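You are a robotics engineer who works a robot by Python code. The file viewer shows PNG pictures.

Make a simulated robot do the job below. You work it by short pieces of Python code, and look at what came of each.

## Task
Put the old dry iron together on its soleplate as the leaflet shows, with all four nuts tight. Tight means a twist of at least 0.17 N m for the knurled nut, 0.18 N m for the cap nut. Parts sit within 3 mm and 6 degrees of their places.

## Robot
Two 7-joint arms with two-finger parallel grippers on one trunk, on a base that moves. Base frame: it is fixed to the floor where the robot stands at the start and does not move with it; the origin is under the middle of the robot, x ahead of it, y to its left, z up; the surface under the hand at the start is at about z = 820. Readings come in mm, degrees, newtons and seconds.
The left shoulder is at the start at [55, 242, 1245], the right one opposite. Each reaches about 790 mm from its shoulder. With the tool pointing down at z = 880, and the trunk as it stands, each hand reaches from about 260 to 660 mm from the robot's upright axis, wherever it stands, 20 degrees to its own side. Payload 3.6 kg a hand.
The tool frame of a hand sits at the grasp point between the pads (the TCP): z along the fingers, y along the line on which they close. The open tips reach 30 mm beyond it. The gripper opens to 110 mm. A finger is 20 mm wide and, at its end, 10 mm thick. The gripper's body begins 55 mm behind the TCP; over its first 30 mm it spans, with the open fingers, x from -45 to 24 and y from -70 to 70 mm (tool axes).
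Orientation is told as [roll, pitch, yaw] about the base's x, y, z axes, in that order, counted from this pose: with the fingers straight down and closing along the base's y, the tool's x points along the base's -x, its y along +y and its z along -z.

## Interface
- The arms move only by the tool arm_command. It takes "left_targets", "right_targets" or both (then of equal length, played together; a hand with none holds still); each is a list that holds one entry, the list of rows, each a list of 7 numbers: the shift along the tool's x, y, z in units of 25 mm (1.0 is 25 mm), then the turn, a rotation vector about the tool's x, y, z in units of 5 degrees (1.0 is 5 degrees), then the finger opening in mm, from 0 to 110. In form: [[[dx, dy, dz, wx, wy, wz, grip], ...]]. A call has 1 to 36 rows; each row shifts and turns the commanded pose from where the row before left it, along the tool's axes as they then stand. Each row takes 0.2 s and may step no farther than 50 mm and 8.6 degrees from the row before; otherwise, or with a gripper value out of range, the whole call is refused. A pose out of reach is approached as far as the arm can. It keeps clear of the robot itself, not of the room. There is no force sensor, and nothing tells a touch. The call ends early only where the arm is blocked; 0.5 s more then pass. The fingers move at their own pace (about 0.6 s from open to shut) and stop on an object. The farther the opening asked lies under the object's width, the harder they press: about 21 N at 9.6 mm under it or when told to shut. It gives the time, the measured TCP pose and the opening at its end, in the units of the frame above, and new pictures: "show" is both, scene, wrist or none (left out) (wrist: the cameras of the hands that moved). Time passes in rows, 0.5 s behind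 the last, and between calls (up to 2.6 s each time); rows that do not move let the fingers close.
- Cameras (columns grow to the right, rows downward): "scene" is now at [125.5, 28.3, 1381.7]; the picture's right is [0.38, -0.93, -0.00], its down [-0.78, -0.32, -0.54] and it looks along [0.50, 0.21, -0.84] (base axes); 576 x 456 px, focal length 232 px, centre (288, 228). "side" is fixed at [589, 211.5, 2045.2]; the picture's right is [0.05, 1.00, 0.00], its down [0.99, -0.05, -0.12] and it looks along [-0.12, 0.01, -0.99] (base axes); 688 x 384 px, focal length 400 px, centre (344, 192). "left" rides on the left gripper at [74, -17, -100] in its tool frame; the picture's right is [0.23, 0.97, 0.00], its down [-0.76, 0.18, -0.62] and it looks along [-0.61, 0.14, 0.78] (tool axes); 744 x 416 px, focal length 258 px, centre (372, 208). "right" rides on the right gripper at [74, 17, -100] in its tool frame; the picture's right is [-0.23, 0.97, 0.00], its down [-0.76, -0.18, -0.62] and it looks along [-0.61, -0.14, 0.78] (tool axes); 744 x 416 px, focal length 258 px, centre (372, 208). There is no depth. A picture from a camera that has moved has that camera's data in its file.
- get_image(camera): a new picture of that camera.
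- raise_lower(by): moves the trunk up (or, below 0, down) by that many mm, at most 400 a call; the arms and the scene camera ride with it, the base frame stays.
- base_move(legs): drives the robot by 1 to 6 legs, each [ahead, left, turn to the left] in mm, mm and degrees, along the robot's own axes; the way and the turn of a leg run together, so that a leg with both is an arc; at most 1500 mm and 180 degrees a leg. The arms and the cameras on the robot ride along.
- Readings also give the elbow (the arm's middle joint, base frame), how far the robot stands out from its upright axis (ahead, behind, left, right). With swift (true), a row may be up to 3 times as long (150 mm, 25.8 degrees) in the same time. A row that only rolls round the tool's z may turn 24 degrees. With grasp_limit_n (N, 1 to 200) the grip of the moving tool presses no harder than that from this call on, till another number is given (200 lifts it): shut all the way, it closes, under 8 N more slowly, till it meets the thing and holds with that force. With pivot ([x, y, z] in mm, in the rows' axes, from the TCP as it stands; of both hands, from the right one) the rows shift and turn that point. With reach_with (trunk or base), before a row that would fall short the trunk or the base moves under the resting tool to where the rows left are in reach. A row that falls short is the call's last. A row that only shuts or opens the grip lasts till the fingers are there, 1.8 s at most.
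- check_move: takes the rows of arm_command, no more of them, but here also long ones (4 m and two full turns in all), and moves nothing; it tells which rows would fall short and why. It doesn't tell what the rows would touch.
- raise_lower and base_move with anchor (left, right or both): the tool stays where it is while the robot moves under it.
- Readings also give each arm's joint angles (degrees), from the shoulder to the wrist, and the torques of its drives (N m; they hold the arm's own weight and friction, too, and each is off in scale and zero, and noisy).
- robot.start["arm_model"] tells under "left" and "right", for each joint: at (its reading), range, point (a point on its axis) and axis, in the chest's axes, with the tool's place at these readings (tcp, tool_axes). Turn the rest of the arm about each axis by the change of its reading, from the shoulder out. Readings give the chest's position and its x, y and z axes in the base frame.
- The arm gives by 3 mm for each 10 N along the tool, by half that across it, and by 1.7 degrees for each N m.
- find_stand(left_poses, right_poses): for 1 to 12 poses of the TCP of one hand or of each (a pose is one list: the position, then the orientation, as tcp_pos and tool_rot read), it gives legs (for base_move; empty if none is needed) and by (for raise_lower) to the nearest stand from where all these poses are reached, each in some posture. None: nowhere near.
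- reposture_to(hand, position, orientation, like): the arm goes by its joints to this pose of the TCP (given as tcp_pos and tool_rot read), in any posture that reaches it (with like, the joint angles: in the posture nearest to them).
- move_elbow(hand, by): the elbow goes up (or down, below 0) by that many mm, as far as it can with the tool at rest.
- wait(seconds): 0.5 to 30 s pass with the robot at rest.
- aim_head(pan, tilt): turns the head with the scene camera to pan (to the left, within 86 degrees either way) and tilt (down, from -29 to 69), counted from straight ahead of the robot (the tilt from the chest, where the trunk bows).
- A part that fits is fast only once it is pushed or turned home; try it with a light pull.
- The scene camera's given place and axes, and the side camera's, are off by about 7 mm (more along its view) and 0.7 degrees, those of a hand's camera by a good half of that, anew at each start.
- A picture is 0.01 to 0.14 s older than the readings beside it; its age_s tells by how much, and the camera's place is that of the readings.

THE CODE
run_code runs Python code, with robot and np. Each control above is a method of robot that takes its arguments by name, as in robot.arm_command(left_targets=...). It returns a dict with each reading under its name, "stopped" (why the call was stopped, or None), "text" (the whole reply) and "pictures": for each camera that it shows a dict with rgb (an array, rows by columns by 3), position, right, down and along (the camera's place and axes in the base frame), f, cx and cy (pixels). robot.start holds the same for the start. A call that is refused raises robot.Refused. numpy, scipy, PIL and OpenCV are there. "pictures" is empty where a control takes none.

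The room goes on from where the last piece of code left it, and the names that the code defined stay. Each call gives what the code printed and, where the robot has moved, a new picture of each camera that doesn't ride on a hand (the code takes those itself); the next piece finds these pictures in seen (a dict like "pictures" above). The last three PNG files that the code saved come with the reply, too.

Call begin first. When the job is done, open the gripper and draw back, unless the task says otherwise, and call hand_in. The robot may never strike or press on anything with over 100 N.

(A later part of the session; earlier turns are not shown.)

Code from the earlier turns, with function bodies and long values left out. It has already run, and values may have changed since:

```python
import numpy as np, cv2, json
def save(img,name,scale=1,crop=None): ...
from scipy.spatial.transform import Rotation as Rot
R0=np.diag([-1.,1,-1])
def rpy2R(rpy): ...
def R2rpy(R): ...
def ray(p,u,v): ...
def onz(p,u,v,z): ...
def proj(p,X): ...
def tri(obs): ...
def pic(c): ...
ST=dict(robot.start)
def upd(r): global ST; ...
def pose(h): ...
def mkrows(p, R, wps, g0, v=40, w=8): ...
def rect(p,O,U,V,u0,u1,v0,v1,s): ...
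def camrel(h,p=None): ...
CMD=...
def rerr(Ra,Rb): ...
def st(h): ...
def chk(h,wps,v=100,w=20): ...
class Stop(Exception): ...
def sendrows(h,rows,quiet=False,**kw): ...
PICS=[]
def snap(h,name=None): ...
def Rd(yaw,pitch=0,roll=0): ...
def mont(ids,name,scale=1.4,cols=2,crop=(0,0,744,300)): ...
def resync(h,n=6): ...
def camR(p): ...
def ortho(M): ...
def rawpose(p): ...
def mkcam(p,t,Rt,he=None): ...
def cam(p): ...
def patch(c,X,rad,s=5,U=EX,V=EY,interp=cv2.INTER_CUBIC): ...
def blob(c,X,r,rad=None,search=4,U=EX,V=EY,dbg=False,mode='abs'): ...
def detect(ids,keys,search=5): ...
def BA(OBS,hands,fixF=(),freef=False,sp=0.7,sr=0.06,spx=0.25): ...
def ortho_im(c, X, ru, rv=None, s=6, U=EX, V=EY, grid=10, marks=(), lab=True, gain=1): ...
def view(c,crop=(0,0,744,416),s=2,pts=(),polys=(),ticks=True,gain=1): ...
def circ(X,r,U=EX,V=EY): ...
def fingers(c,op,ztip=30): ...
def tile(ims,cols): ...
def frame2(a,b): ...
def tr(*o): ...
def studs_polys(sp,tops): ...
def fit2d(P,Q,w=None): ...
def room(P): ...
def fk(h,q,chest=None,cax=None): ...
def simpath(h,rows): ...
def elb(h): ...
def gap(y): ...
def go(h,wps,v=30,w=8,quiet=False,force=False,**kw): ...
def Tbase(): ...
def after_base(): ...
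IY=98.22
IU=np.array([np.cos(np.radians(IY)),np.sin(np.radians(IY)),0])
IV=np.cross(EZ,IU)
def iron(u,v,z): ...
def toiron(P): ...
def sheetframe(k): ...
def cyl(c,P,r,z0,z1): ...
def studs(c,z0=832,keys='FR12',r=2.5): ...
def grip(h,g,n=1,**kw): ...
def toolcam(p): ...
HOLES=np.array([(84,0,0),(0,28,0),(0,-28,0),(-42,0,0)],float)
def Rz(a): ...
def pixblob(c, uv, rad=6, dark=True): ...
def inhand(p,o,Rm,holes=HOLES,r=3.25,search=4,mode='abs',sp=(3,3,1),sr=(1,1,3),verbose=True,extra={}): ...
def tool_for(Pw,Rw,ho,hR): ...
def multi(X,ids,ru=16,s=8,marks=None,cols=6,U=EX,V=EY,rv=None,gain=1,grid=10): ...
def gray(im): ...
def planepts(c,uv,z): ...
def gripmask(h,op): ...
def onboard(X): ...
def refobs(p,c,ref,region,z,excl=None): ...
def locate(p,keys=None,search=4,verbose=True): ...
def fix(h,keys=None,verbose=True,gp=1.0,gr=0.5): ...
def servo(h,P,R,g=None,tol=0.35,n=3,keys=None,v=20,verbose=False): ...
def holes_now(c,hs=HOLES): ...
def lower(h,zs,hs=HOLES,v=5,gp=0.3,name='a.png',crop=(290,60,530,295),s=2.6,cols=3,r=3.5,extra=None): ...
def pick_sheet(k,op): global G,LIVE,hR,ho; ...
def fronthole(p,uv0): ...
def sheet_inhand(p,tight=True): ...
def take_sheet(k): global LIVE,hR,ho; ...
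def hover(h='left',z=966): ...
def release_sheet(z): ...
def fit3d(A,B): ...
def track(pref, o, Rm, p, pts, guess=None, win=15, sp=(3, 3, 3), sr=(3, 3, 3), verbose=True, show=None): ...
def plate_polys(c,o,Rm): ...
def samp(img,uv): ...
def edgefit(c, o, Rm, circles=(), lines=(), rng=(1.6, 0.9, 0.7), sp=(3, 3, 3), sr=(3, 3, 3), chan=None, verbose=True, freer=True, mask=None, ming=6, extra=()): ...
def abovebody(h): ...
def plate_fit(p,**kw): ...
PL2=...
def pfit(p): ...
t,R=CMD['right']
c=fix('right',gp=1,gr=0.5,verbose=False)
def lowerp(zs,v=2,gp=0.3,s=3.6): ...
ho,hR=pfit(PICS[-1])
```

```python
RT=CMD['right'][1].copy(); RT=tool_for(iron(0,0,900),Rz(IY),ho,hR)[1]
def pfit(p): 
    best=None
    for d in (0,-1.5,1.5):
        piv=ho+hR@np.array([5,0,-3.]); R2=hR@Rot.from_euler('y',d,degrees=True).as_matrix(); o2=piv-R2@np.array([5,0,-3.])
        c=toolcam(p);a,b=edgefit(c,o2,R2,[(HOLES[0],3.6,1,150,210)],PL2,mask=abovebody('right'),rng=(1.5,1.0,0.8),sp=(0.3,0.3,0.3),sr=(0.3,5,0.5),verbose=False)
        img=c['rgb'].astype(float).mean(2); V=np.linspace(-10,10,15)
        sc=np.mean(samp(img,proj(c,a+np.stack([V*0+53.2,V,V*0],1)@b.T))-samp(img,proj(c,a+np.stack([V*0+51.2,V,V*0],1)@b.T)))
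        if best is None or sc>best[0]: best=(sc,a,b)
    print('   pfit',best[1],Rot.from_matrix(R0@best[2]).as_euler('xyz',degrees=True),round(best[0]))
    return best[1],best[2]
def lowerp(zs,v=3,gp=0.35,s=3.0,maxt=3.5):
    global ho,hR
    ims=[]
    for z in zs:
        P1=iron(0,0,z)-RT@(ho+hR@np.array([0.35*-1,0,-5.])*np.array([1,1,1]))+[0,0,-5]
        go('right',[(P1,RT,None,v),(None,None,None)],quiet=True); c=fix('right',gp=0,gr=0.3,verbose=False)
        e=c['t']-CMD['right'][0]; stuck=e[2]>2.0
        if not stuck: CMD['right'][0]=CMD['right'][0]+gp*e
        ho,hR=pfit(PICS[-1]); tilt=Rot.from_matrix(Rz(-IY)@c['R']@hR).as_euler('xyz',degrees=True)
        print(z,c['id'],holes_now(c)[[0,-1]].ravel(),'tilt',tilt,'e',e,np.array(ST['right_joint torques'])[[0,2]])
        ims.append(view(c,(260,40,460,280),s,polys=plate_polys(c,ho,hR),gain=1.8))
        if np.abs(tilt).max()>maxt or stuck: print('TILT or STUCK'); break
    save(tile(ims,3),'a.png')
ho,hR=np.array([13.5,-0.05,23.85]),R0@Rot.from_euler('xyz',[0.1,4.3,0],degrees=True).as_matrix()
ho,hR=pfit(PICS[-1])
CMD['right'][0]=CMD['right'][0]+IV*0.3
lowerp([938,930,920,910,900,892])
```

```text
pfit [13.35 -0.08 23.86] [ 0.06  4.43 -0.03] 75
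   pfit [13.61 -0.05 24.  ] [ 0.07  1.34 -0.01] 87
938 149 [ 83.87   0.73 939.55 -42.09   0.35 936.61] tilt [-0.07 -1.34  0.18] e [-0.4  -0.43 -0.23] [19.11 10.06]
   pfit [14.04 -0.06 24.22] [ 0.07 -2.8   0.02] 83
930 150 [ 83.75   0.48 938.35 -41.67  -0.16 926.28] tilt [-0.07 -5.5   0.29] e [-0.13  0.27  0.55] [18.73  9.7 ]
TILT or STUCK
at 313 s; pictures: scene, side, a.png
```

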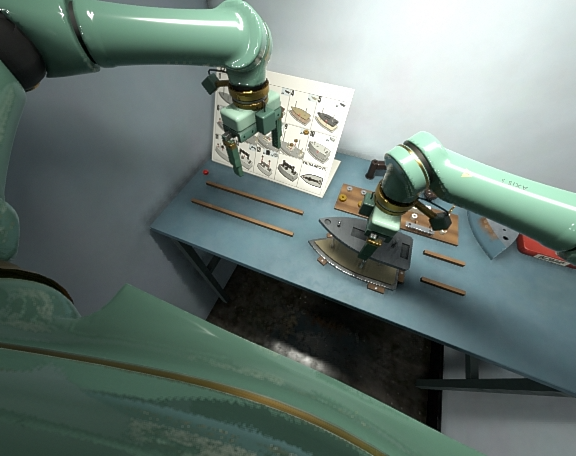

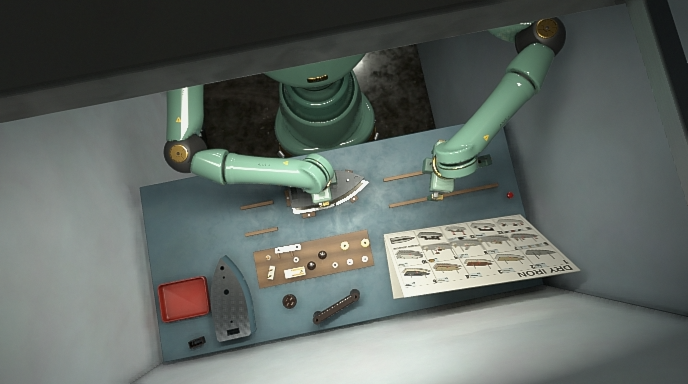

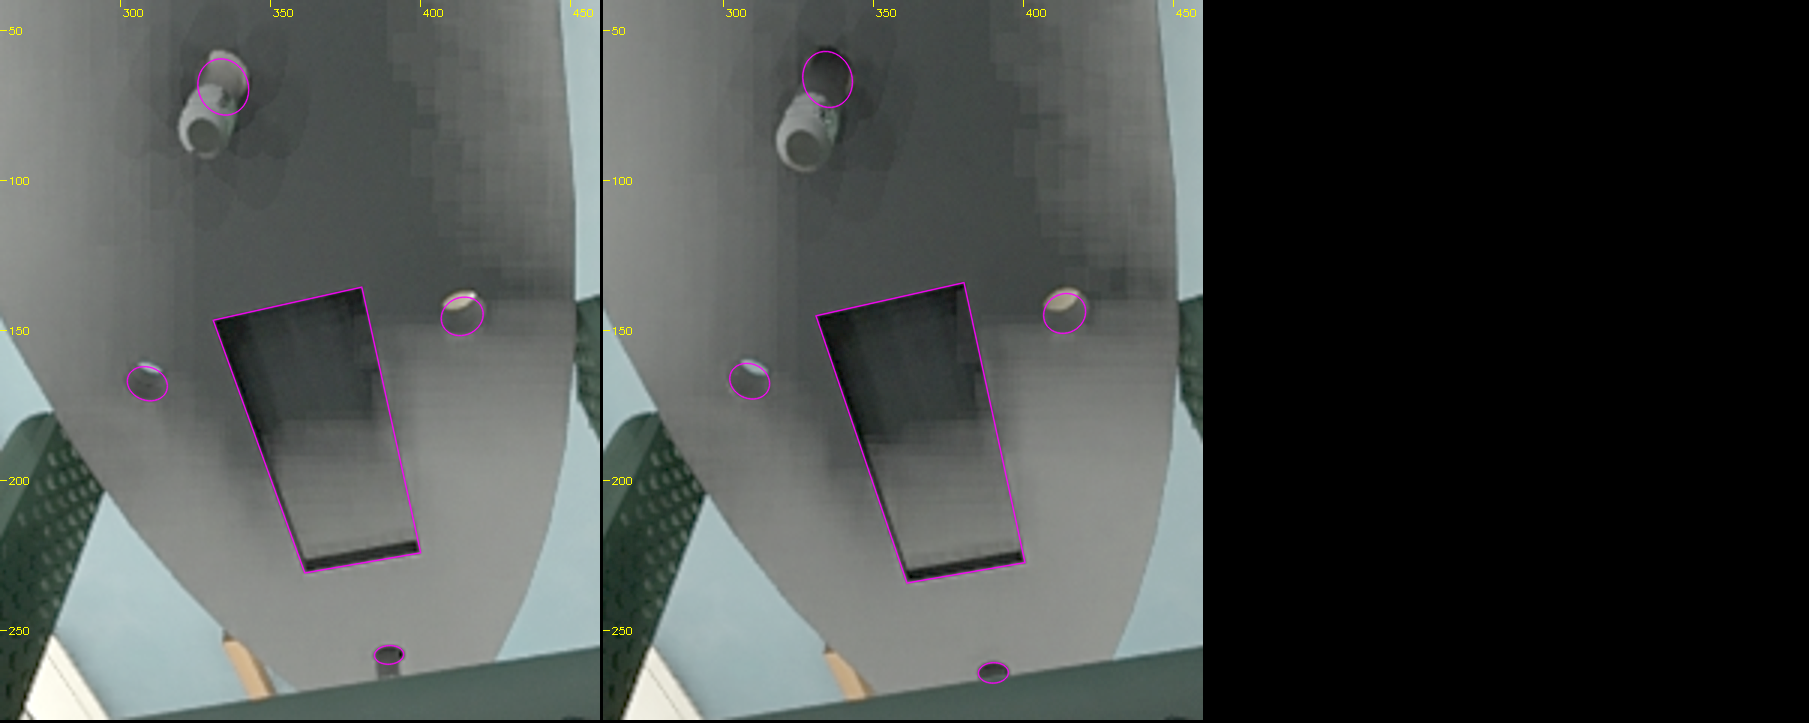

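```python
RT=tool_for(iron(0,0,900),Rz(IY),ho,hR)[1]; print(R2rpy(RT))
RT=Rz(-0.1)@RT
CMD['right'][0]=CMD['right'][0]+IV*0.15
lowerp([937.5],v=1.5,maxt=10)
ims=[]
for i in (145,147,148,149,150,151):
    c=cam(i)
    ims+=[view(c,(312,50,352,100),8,gain=2.2,polys=[(q,(0,255,0)) for q in studs(c,c['t'][2]-24,'R')]),view(c,(375,240,405,280),10,gain=2.2,polys=[(q,(0,255,0)) for q in studs(c,c['t'][2]-24,'F')])]
save(tile(ims,6),'b.png')
```

```text
[-0.07  2.8  98.19]
   pfit [14.02 -0.13 24.47] [ 0.16 -3.46  0.13] 73
937.5 151 [ 83.64  -1.03 937.39 -42.36  -1.31 936.28] tilt [ 0.04 -0.5   0.13] e [ 1.16 -0.49 -0.64] [20.48 10.82]
at 315 s; pictures: scene, side, a.png, b.png
```

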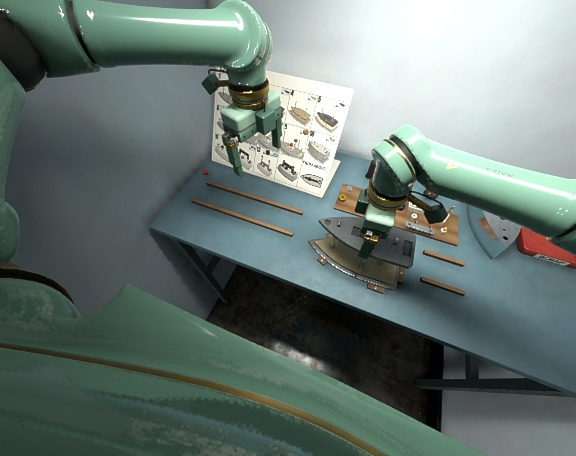

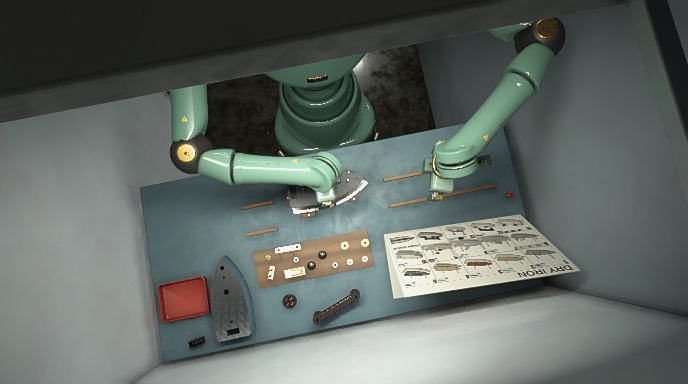

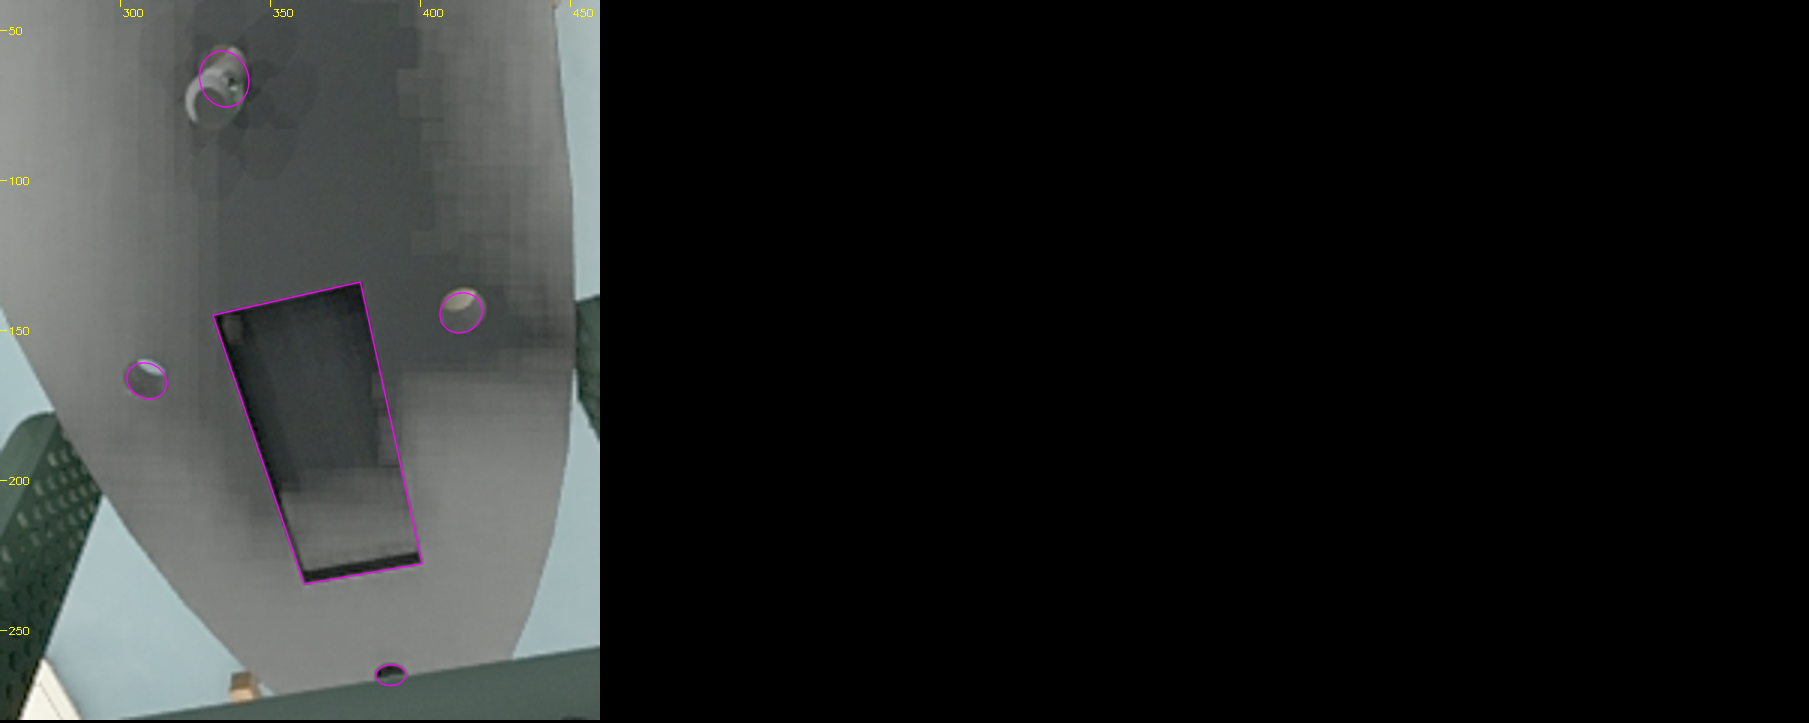

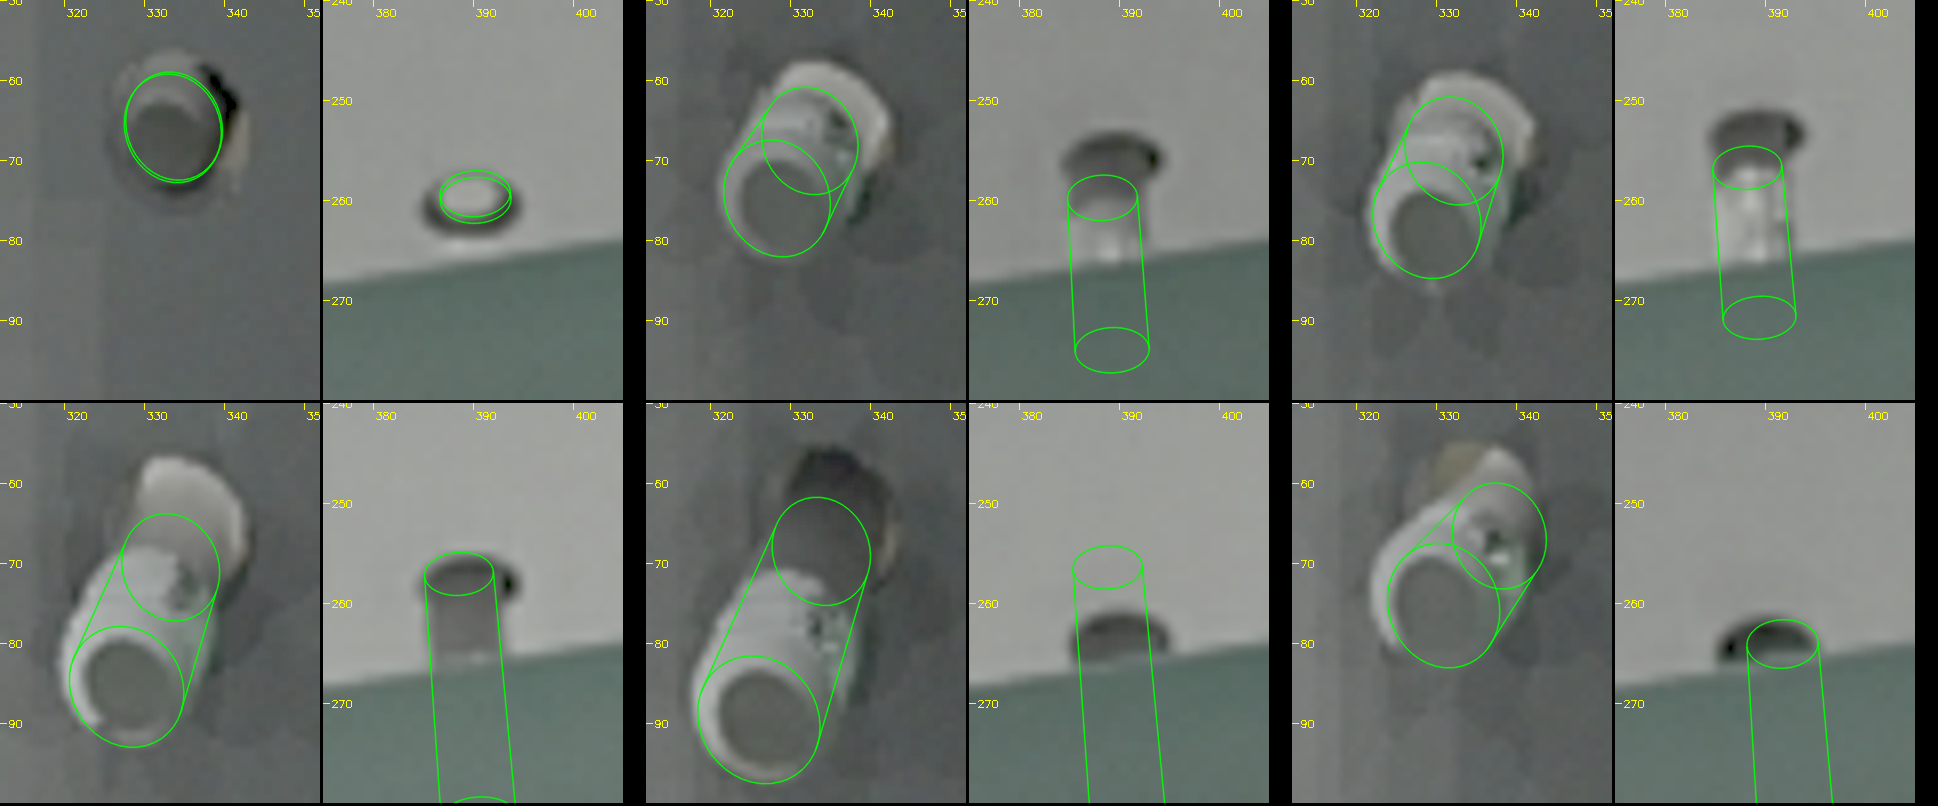

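```python
CMD['right'][0]=CMD['right'][0]-0.35*np.array([1.16,-0.49,-0.64])
lowerp([928,918,908,898,890],v=3.4,gp=0.25,maxt=3)
```

```text
pfit [13.97 -0.13 24.52] [ 0.21 -3.49  0.11] 75
928 152 [ 83.71  -0.33 928.33 -42.28  -0.55 926.95] tilt [ 0.15 -0.63  0.1 ] e [ 0.53 -0.52 -0.55] [20.23 10.72]
   pfit [13.94 -0.16 24.6 ] [ 0.24 -3.58  0.13] 67
918 153 [ 83.27  -0.71 919.6  -42.72  -1.21 918.06] tilt [ 0.19 -0.7   0.23] e [ 1.08 -0.86  0.63] [20.62 10.59]
   pfit [13.93 -0.17 24.7 ] [ 0.26 -3.88  0.11] 66
908 154 [ 83.56  -0.6  909.47 -42.42  -0.76 907.26] tilt [ 0.1  -1.01  0.07] e [ 0.7  -0.59  0.07] [19.41 10.6 ]
   pfit [13.91 -0.17 24.74] [ 0.24 -3.98  0.13] 64
898 155 [ 83.45  -0.3  900.07 -42.52  -0.53 897.48] tilt [ 0.15 -1.17  0.1 ] e [ 0.51 -0.74  0.38] [19.87 10.19]
   pfit [13.86 -0.19 24.84] [ 0.25 -4.07  0.12] 70
890 156 [ 83.58  -0.65 891.84 -42.38   0.2  888.84] tilt [ 0.17 -1.37 -0.39] e [ 0.24 -0.69 -0.04] [19.23 10.69]
at 320 s; pictures: scene, side, a.png
```

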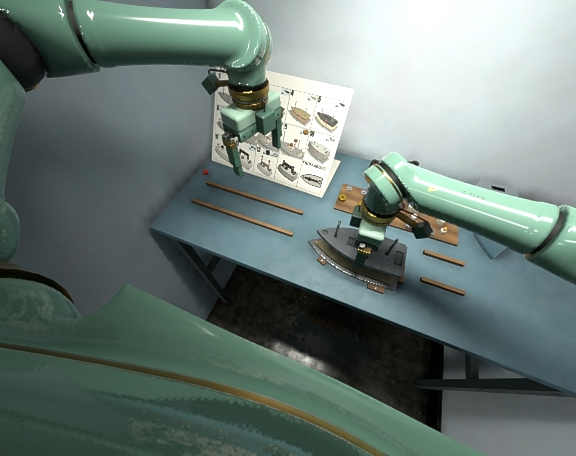

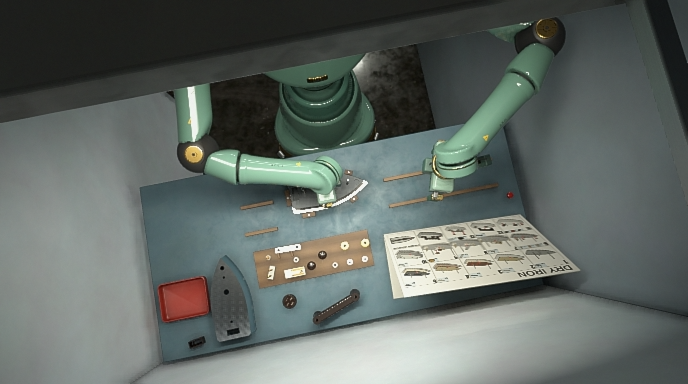

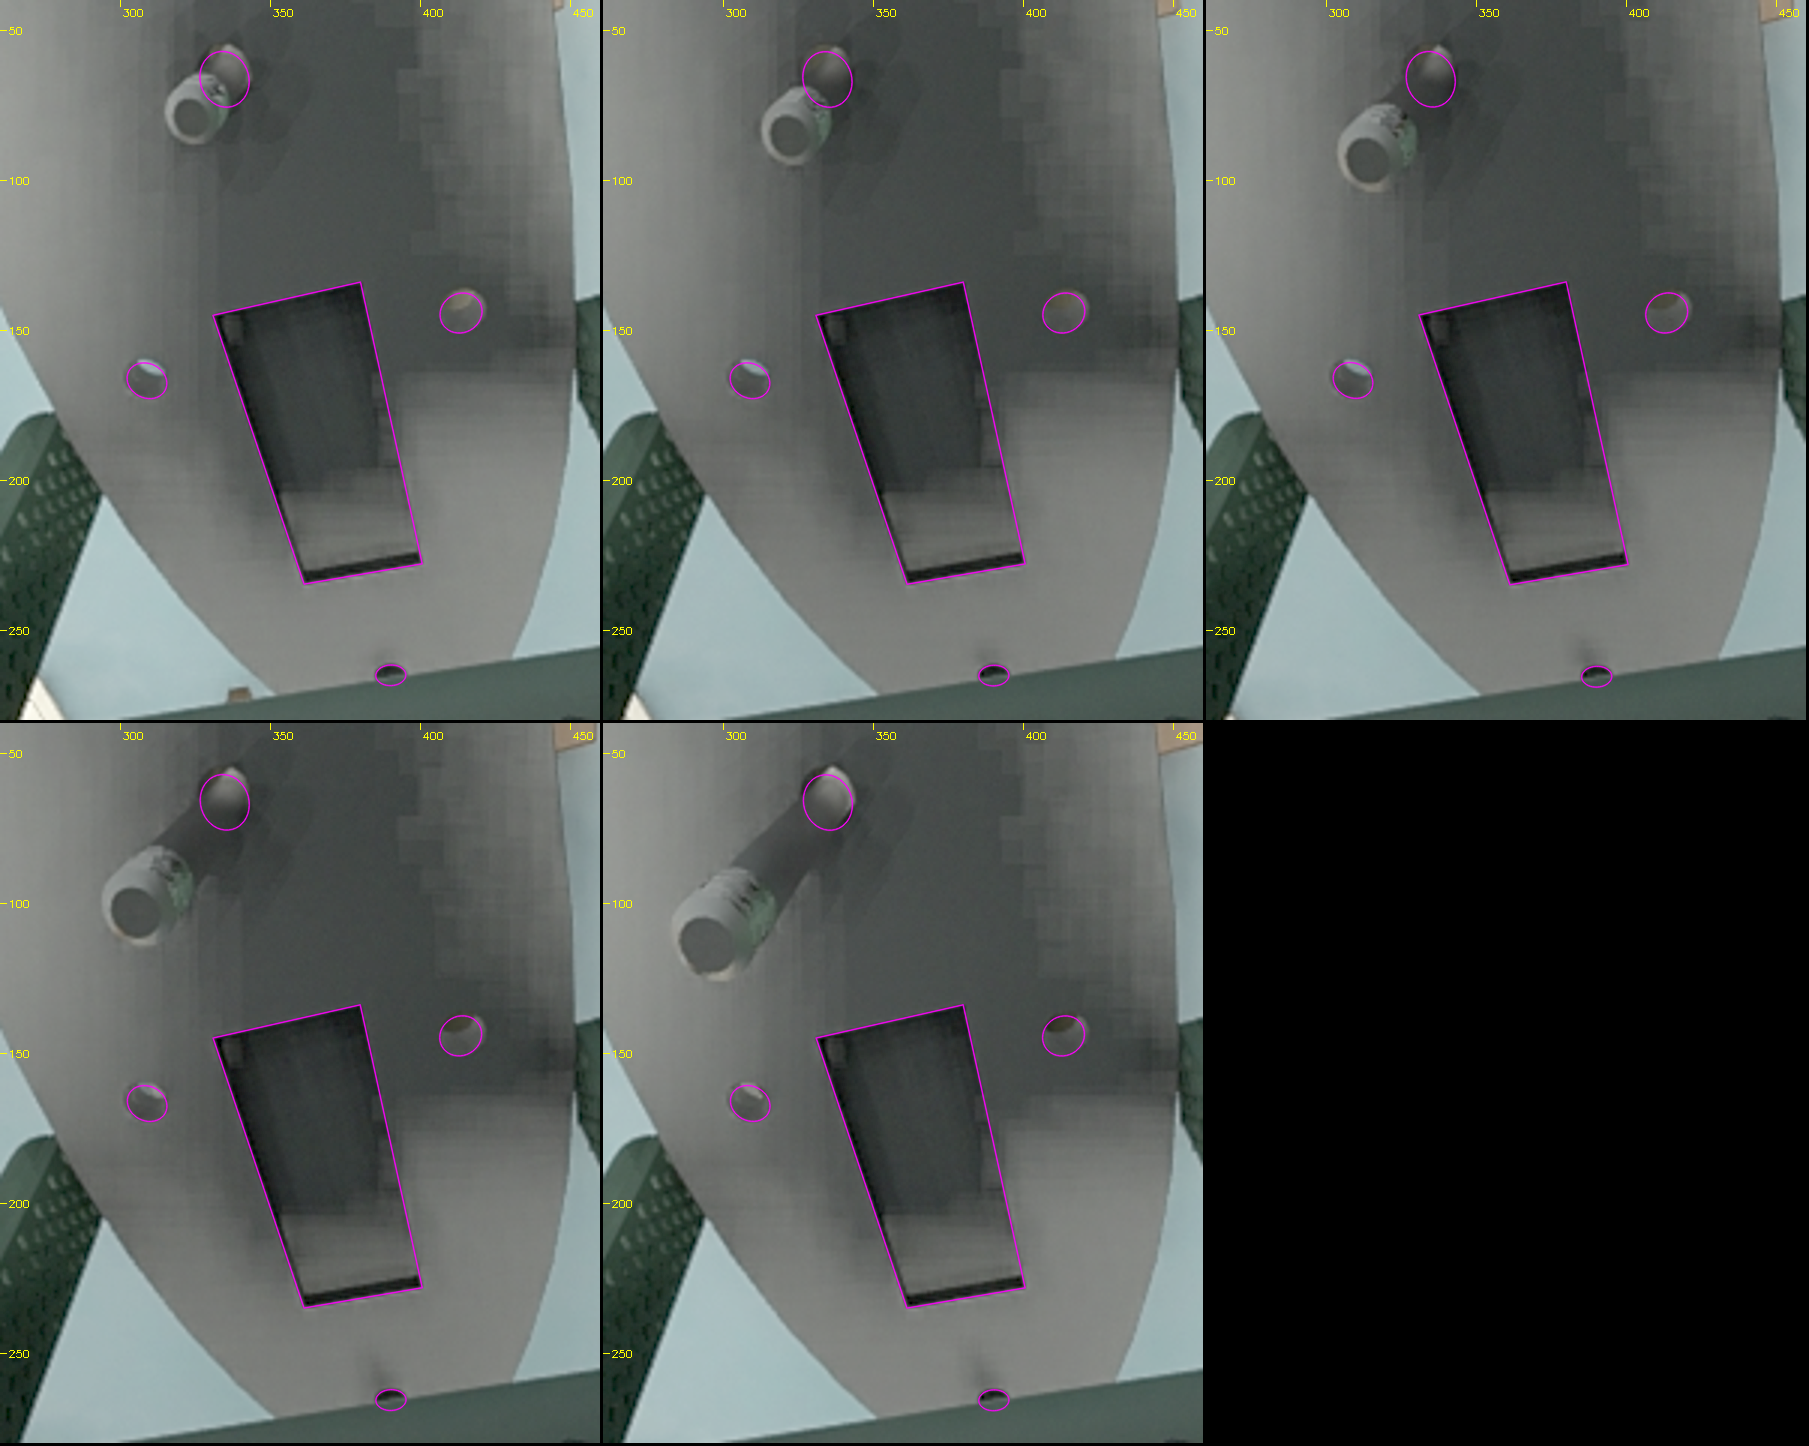

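```python
lowerp([881,873,865,857,851],v=3,gp=0.2,maxt=3)
```

```text
pfit [13.85 -0.19 24.87] [ 0.24 -4.16  0.13] 74
881 157 [ 83.9   -0.89 883.07 -42.05  -0.12 879.9 ] tilt [ 0.19 -1.44 -0.35] e [ 0.5  -0.27 -0.  ] [19.43 10.29]
   pfit [13.84 -0.17 24.95] [ 0.23 -4.52  0.11] 73
873 158 [ 84.05  -1.04 875.03 -41.88  -0.37 870.94] tilt [ 0.22 -1.86 -0.3 ] e [ 0.72 -0.1  -0.58] [19.84 10.42]
   pfit [13.88 -0.2  24.9 ] [ 0.18 -4.51  0.18] 69
865 159 [ 83.7   -0.13 866.78 -42.24  -0.2  862.94] tilt [ 0.03 -1.75  0.03] e [ 0.15 -0.42 -0.83] [19.45 10.26]
   pfit [13.93 -0.17 24.71] [ 0.14 -4.35  0.18] 63
857 160 [ 84.52  -0.   859.83 -41.44  -0.04 856.39] tilt [ 0.03 -1.56  0.02] e [-0.01  0.39  0.34] [19.7  10.01]
   pfit [13.95 -0.14 24.74] [ 0.17 -4.41  0.14] 71
851 161 [ 84.74  -0.45 852.34 -41.21  -0.41 848.84] tilt [ 0.04 -1.59 -0.02] e [ 0.33  0.64 -0.98] [19.55 10.08]
at 324 s; pictures: scene, side, a.png
```

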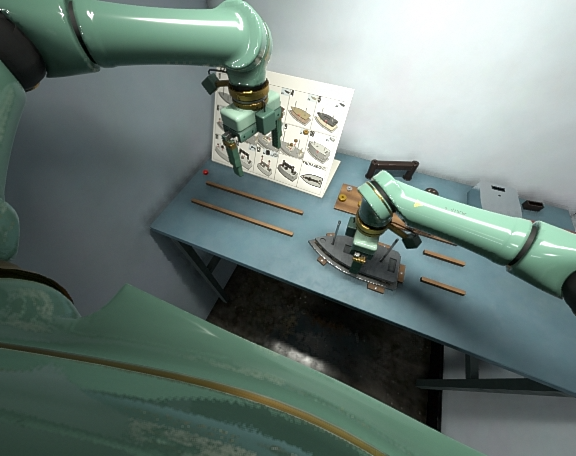

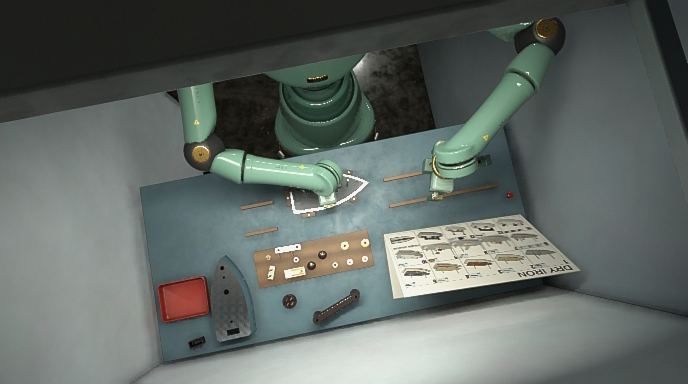

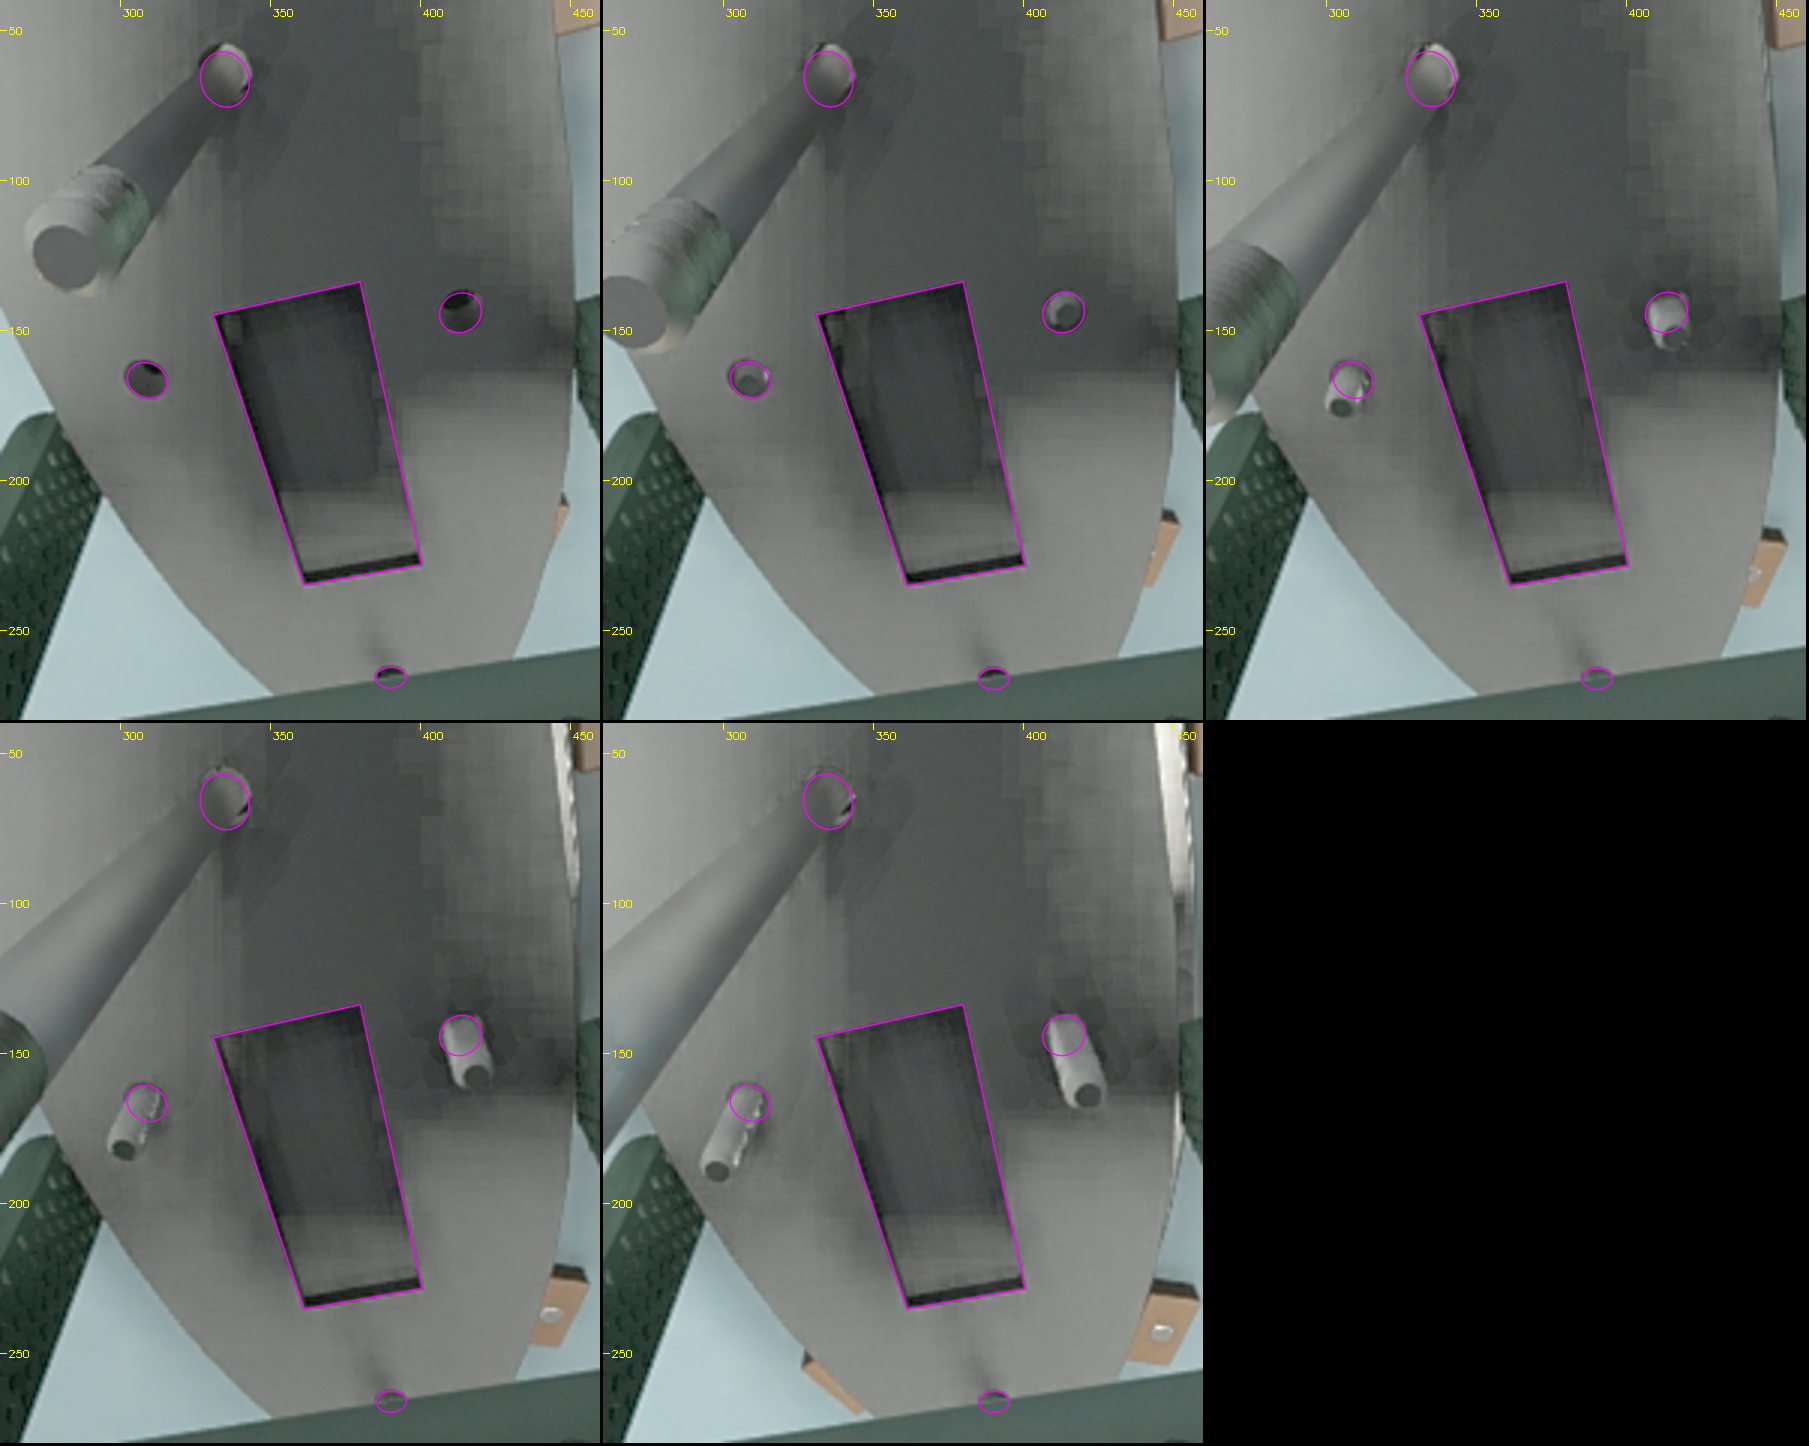

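```python
lowerp([848,846,844.5,843.5],v=1.5,gp=0.0,maxt=3)
```

```text
pfit [13.92 -0.16 24.79] [ 0.18 -4.44  0.14] 62
848 162 [ 84.03  -0.1  850.48 -41.92  -0.07 846.81] tilt [ 0.08 -1.67 -0.01] e [ 0.07 -0.17  0.09] [18.86 10.03]
   pfit [13.94 -0.18 24.68] [ 0.17 -4.02  0.17] 64
846 163 [ 84.08  -0.1  847.81 -41.9   -0.14 845.39] tilt [ 0.13 -1.1   0.02] e [ 0.11 -0.03  0.04] [18.75  9.99]
   pfit [13.95 -0.16 24.58] [ 0.12 -3.21  0.1 ] 67
844.5 164 [ 83.98  -0.64 845.37 -42.02  -0.36 844.57] tilt [ 0.16 -0.36 -0.13] e [ 0.56 -0.16  0.22] [18.72  9.75]
   pfit [13.93 -0.17 24.67] [ 0.08 -3.28  0.1 ] 60
843.5 165 [ 84.43  -0.13 845.44 -41.57  -0.13 844.5 ] tilt [ 0.14 -0.43  0.  ] e [0.15 0.14 1.38] [18.33  9.37]
at 327 s; pictures: scene, side, a.png
```

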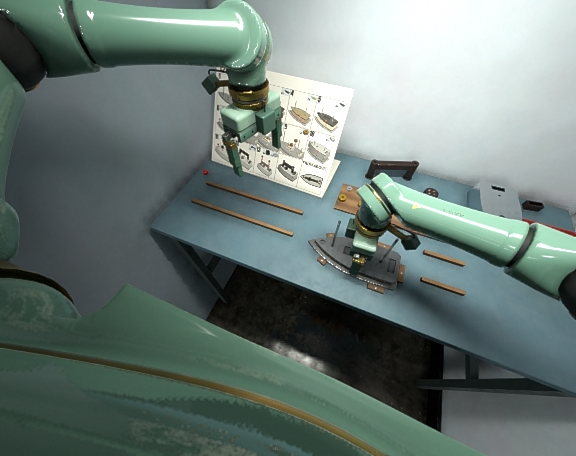

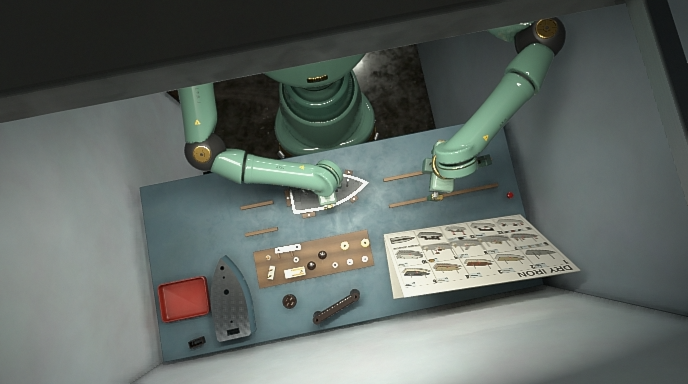

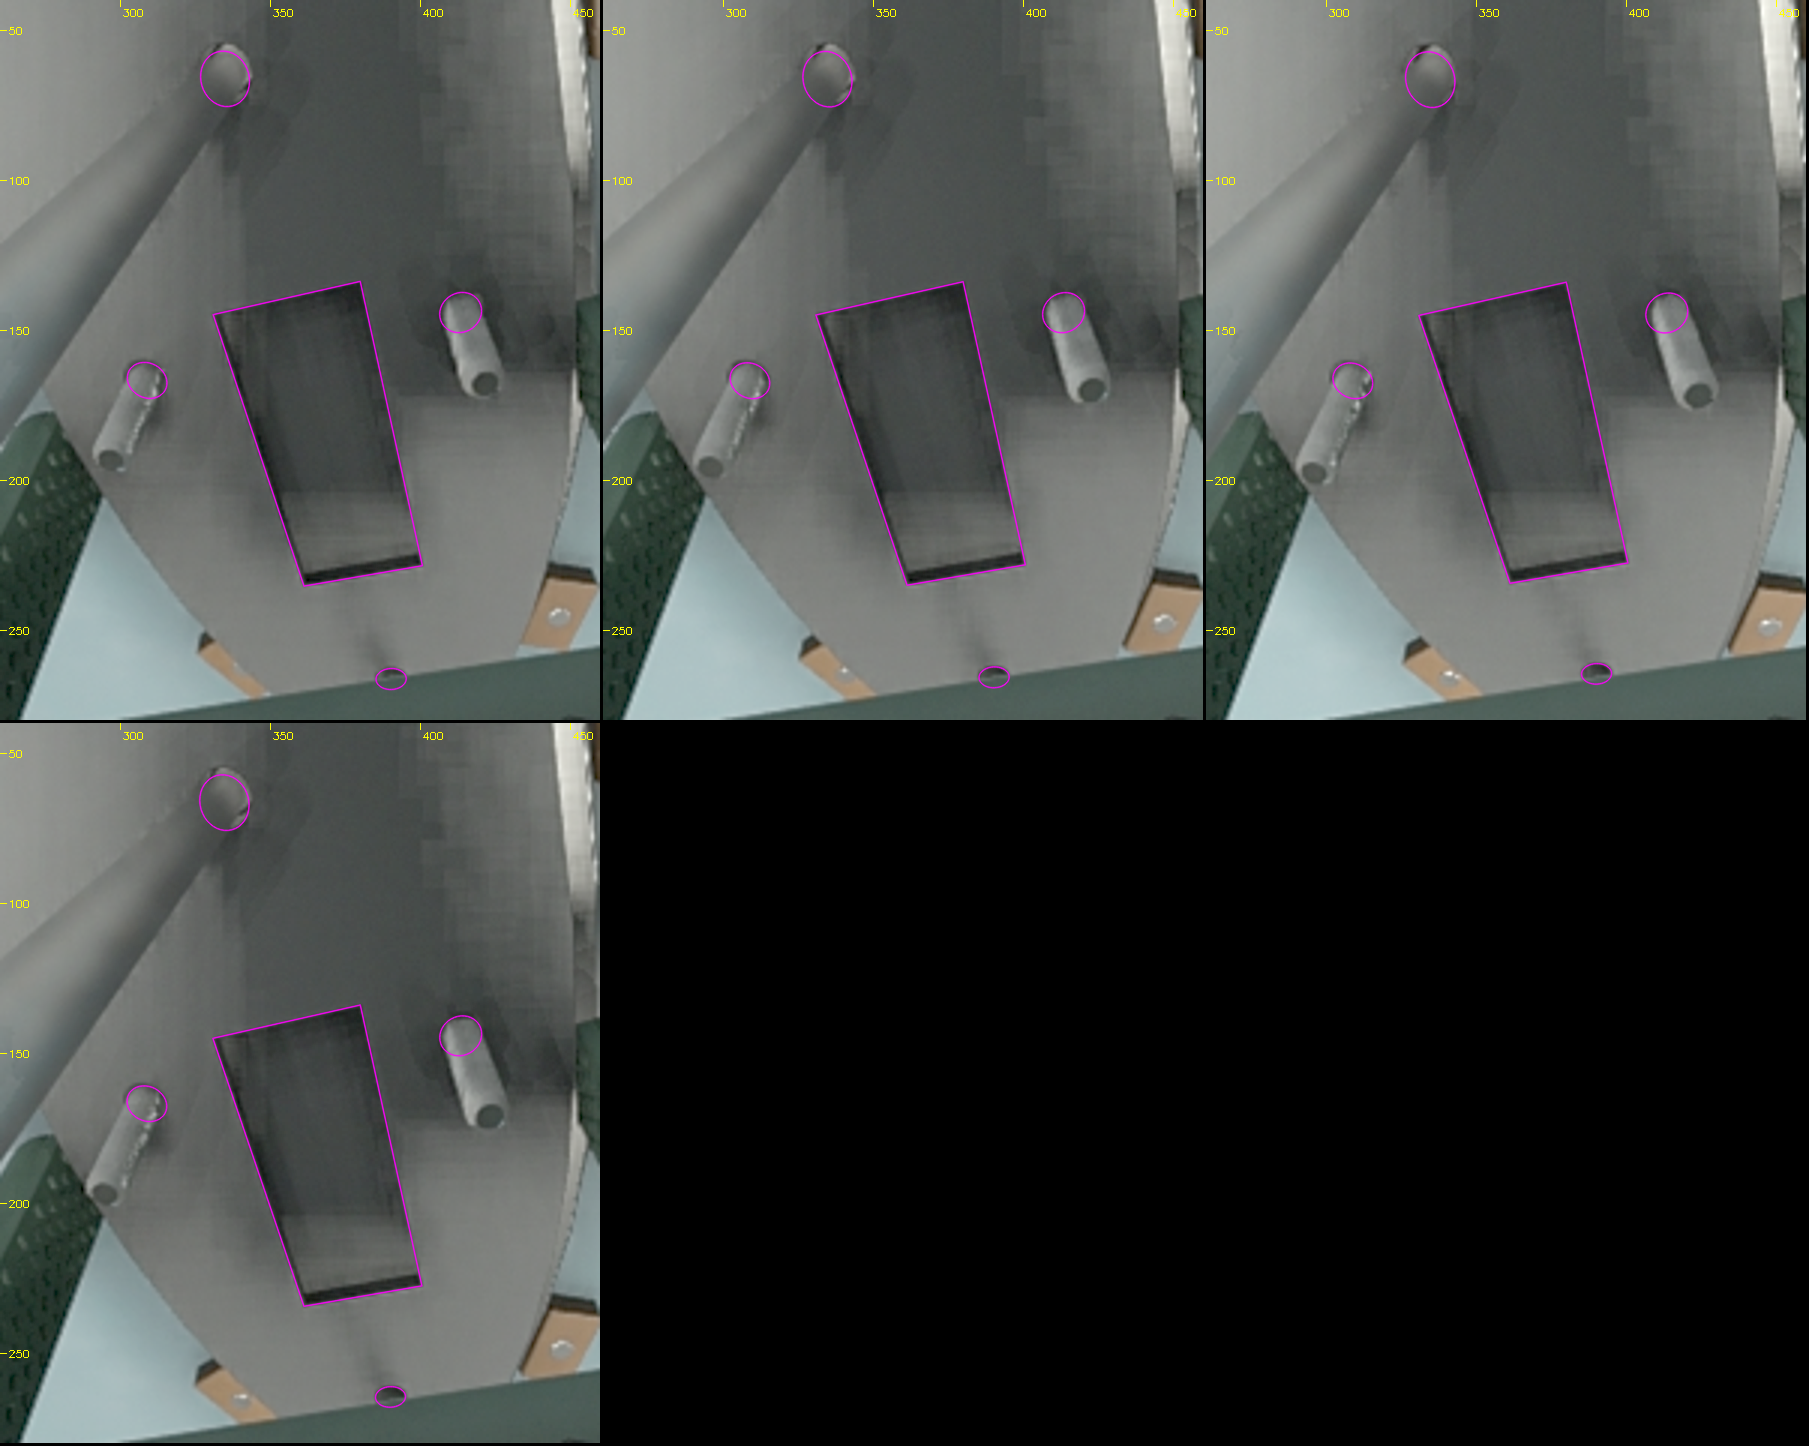

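```python
grip('right',97);grip('right',106)
t,R=CMD['right']
go('right',[(t+[0,0,30],None,106,6),(t+[0,0,60],Rd(IY),110,10),(None,None,110)],w=1.5);c1=fix('right',gp=0.5)
go('right',[(iron(30,0,990),Rd(IY),110,15),(None,None,110)]);c2=fix('right',gp=0.5)
go('right',[(iron(30,0,1020),Rd(IY),110,15),(iron(-10,-30,1025),Rd(-200),110),(iron(10,-20,1025),Rd(-100),110),(iron(10,-10,1020),Rd(8,10),110),(None,None,110)]);c3=fix('right',gp=0.8)
save(tile([ortho_im(c,iron(20,0,845),115,55,5,IU,IV,gain=1.6) for c in (c1,c2,c3)],3),'a.png')
B=[]
for tp,rot in [([600,100,950],(0,10,8)),([630,30,930],(0,15,8)),([620,20,940],(0,5,-50)),([620,30,930],(0,5,-82))]:
    cur=CMD['right'][0]; zz=max(cur[2],tp[2])
    go('right',[([tp[0],tp[1],zz],rpy2R(rot),110),(tp,None,110),(None,None,110)])
    B.append(fix('right',gp=0.7)['id'])
mont(B,'b.png',1.3,2)
```

```text
grip 97 -> 96.9
   grip 106 -> 105.9
right t329.9 pos [429.  153.  928.1] rot [ 0.1  0.1 98.1] open 109.5 | err [-1.49 -0.62  0.72] [-0.11  0.08 -0.12] | q [  78   18  -91   92 -138  102  133] 
  pic 166 feats ['S2', 'S3', 'S4'] 29 corr [ 0.47 -0.07  0.18  0.   -0.01  0.  ] med 0.21 | tool [430.64 153.35 927.92] [ 0.06  0.08 98.13] vs cmd [ 0.15 -0.27  0.54]
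right t331.9 pos [428.4 166.4 989.2] rot [-0.4  0.  98.8] open 109.5 | err [-0.16 -1.64 -0.8 ] [ 0.06 -0.4   0.58] | q [  85   16  -89   94 -135  108  133] 
  pic 167 feats ['S2', 'S3', 'S4'] 28 corr [ 0.15 -0.32 -0.06  0.04  0.05 -0.01] med 0.38 | tool [428.96 166.4  989.13] [-0.33 -0.1  98.69] vs cmd [ 0.4  -1.64 -0.87]
right t340.5 pos [ 441.1  150.7 1019.5] rot [0.  9.8 8.1] open 109.5 | err [-0.22  1.02 -0.5 ] [ 0.03 -0.2   0.1 ] | q [ 105   14 -110   86  -97   91 -141] 
  pic 168 feats ['S0', 'S1', 'S2', 'S3', 'S4'] 0 corr [ 0.35 -0.66 -1.26 -0.01 -0.01  0.01] med 0.09 | tool [ 441.    149.75 1018.76] [0.01 9.81 8.13] vs cmd [-0.32  0.07 -1.24]
right t342.0 pos [ 560.7  112.8 1021.1] rot [0.1 9.9 7.9] open 109.5 | err [-39.3  12.8  71.1] [ 0.11 -0.09 -0.12] | q [ 102    7 -116   51  -93  100 -173] 
  pic 169 feats ['S4'] 0 corr [-0.5  -0.61  0.03 -0.01  0.01  0.  ] med 0.02 | tool [ 560.39  111.88 1020.68] [0.13 9.95 7.93] vs cmd [-39.61  11.88  70.68]
right t342.3 pos [ 562.5  110.5 1021.1] rot [ 0.  10.   7.4] open 109.5 | err [-67.5  80.5  91.1] [ 0.67 -4.95 -0.6 ] | q [ 103    7 -118   50  -90   99 -173] 
  pic 170 feats ['S4'] 0 corr [ 0.33 -0.02 -0.   -0.   -0.    0.  ] med 0.01 | tool [ 562.32  111.   1021.28] [ 0.   10.02  7.42] vs cmd [-67.68  81.    91.28]
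right t344.8 pos [599.9  42.8 966.6] rot [  2.2   3.7 -50. ] open 109.5 | err [-20.1  22.8  26.6] [ 0.41 -2.52 -0.17] | q [  98   19 -116   57  -93   80 -112] 
  pic 171 feats ['S1'] 0 corr [-0.17  0.23  0.02  0.    0.   -0.  ] med 0.01 | tool [600.15  43.07 966.29] [  2.25   3.74 -50.05] vs cmd [-19.85  23.07  26.29]
right t346.4 pos [617.6  36.  938.1] rot [  1.3   5.  -82.1] open 109.5 | err [-2.4  6.   8.1] [ 0.18 -1.28 -0.21] | q [  93   17 -114   50  -93   78  -83] 
  pic 172 feats ['S4'] 0 corr [ 0.  -0.1  0.  -0.  -0.   0. ] med 0.0 | tool [617.    36.74 938.94] [  1.37   5.03 -82.1 ] vs cmd [-3.    6.74  8.94]
at 346 s; pictures: scene, side, a.png, b.png
```

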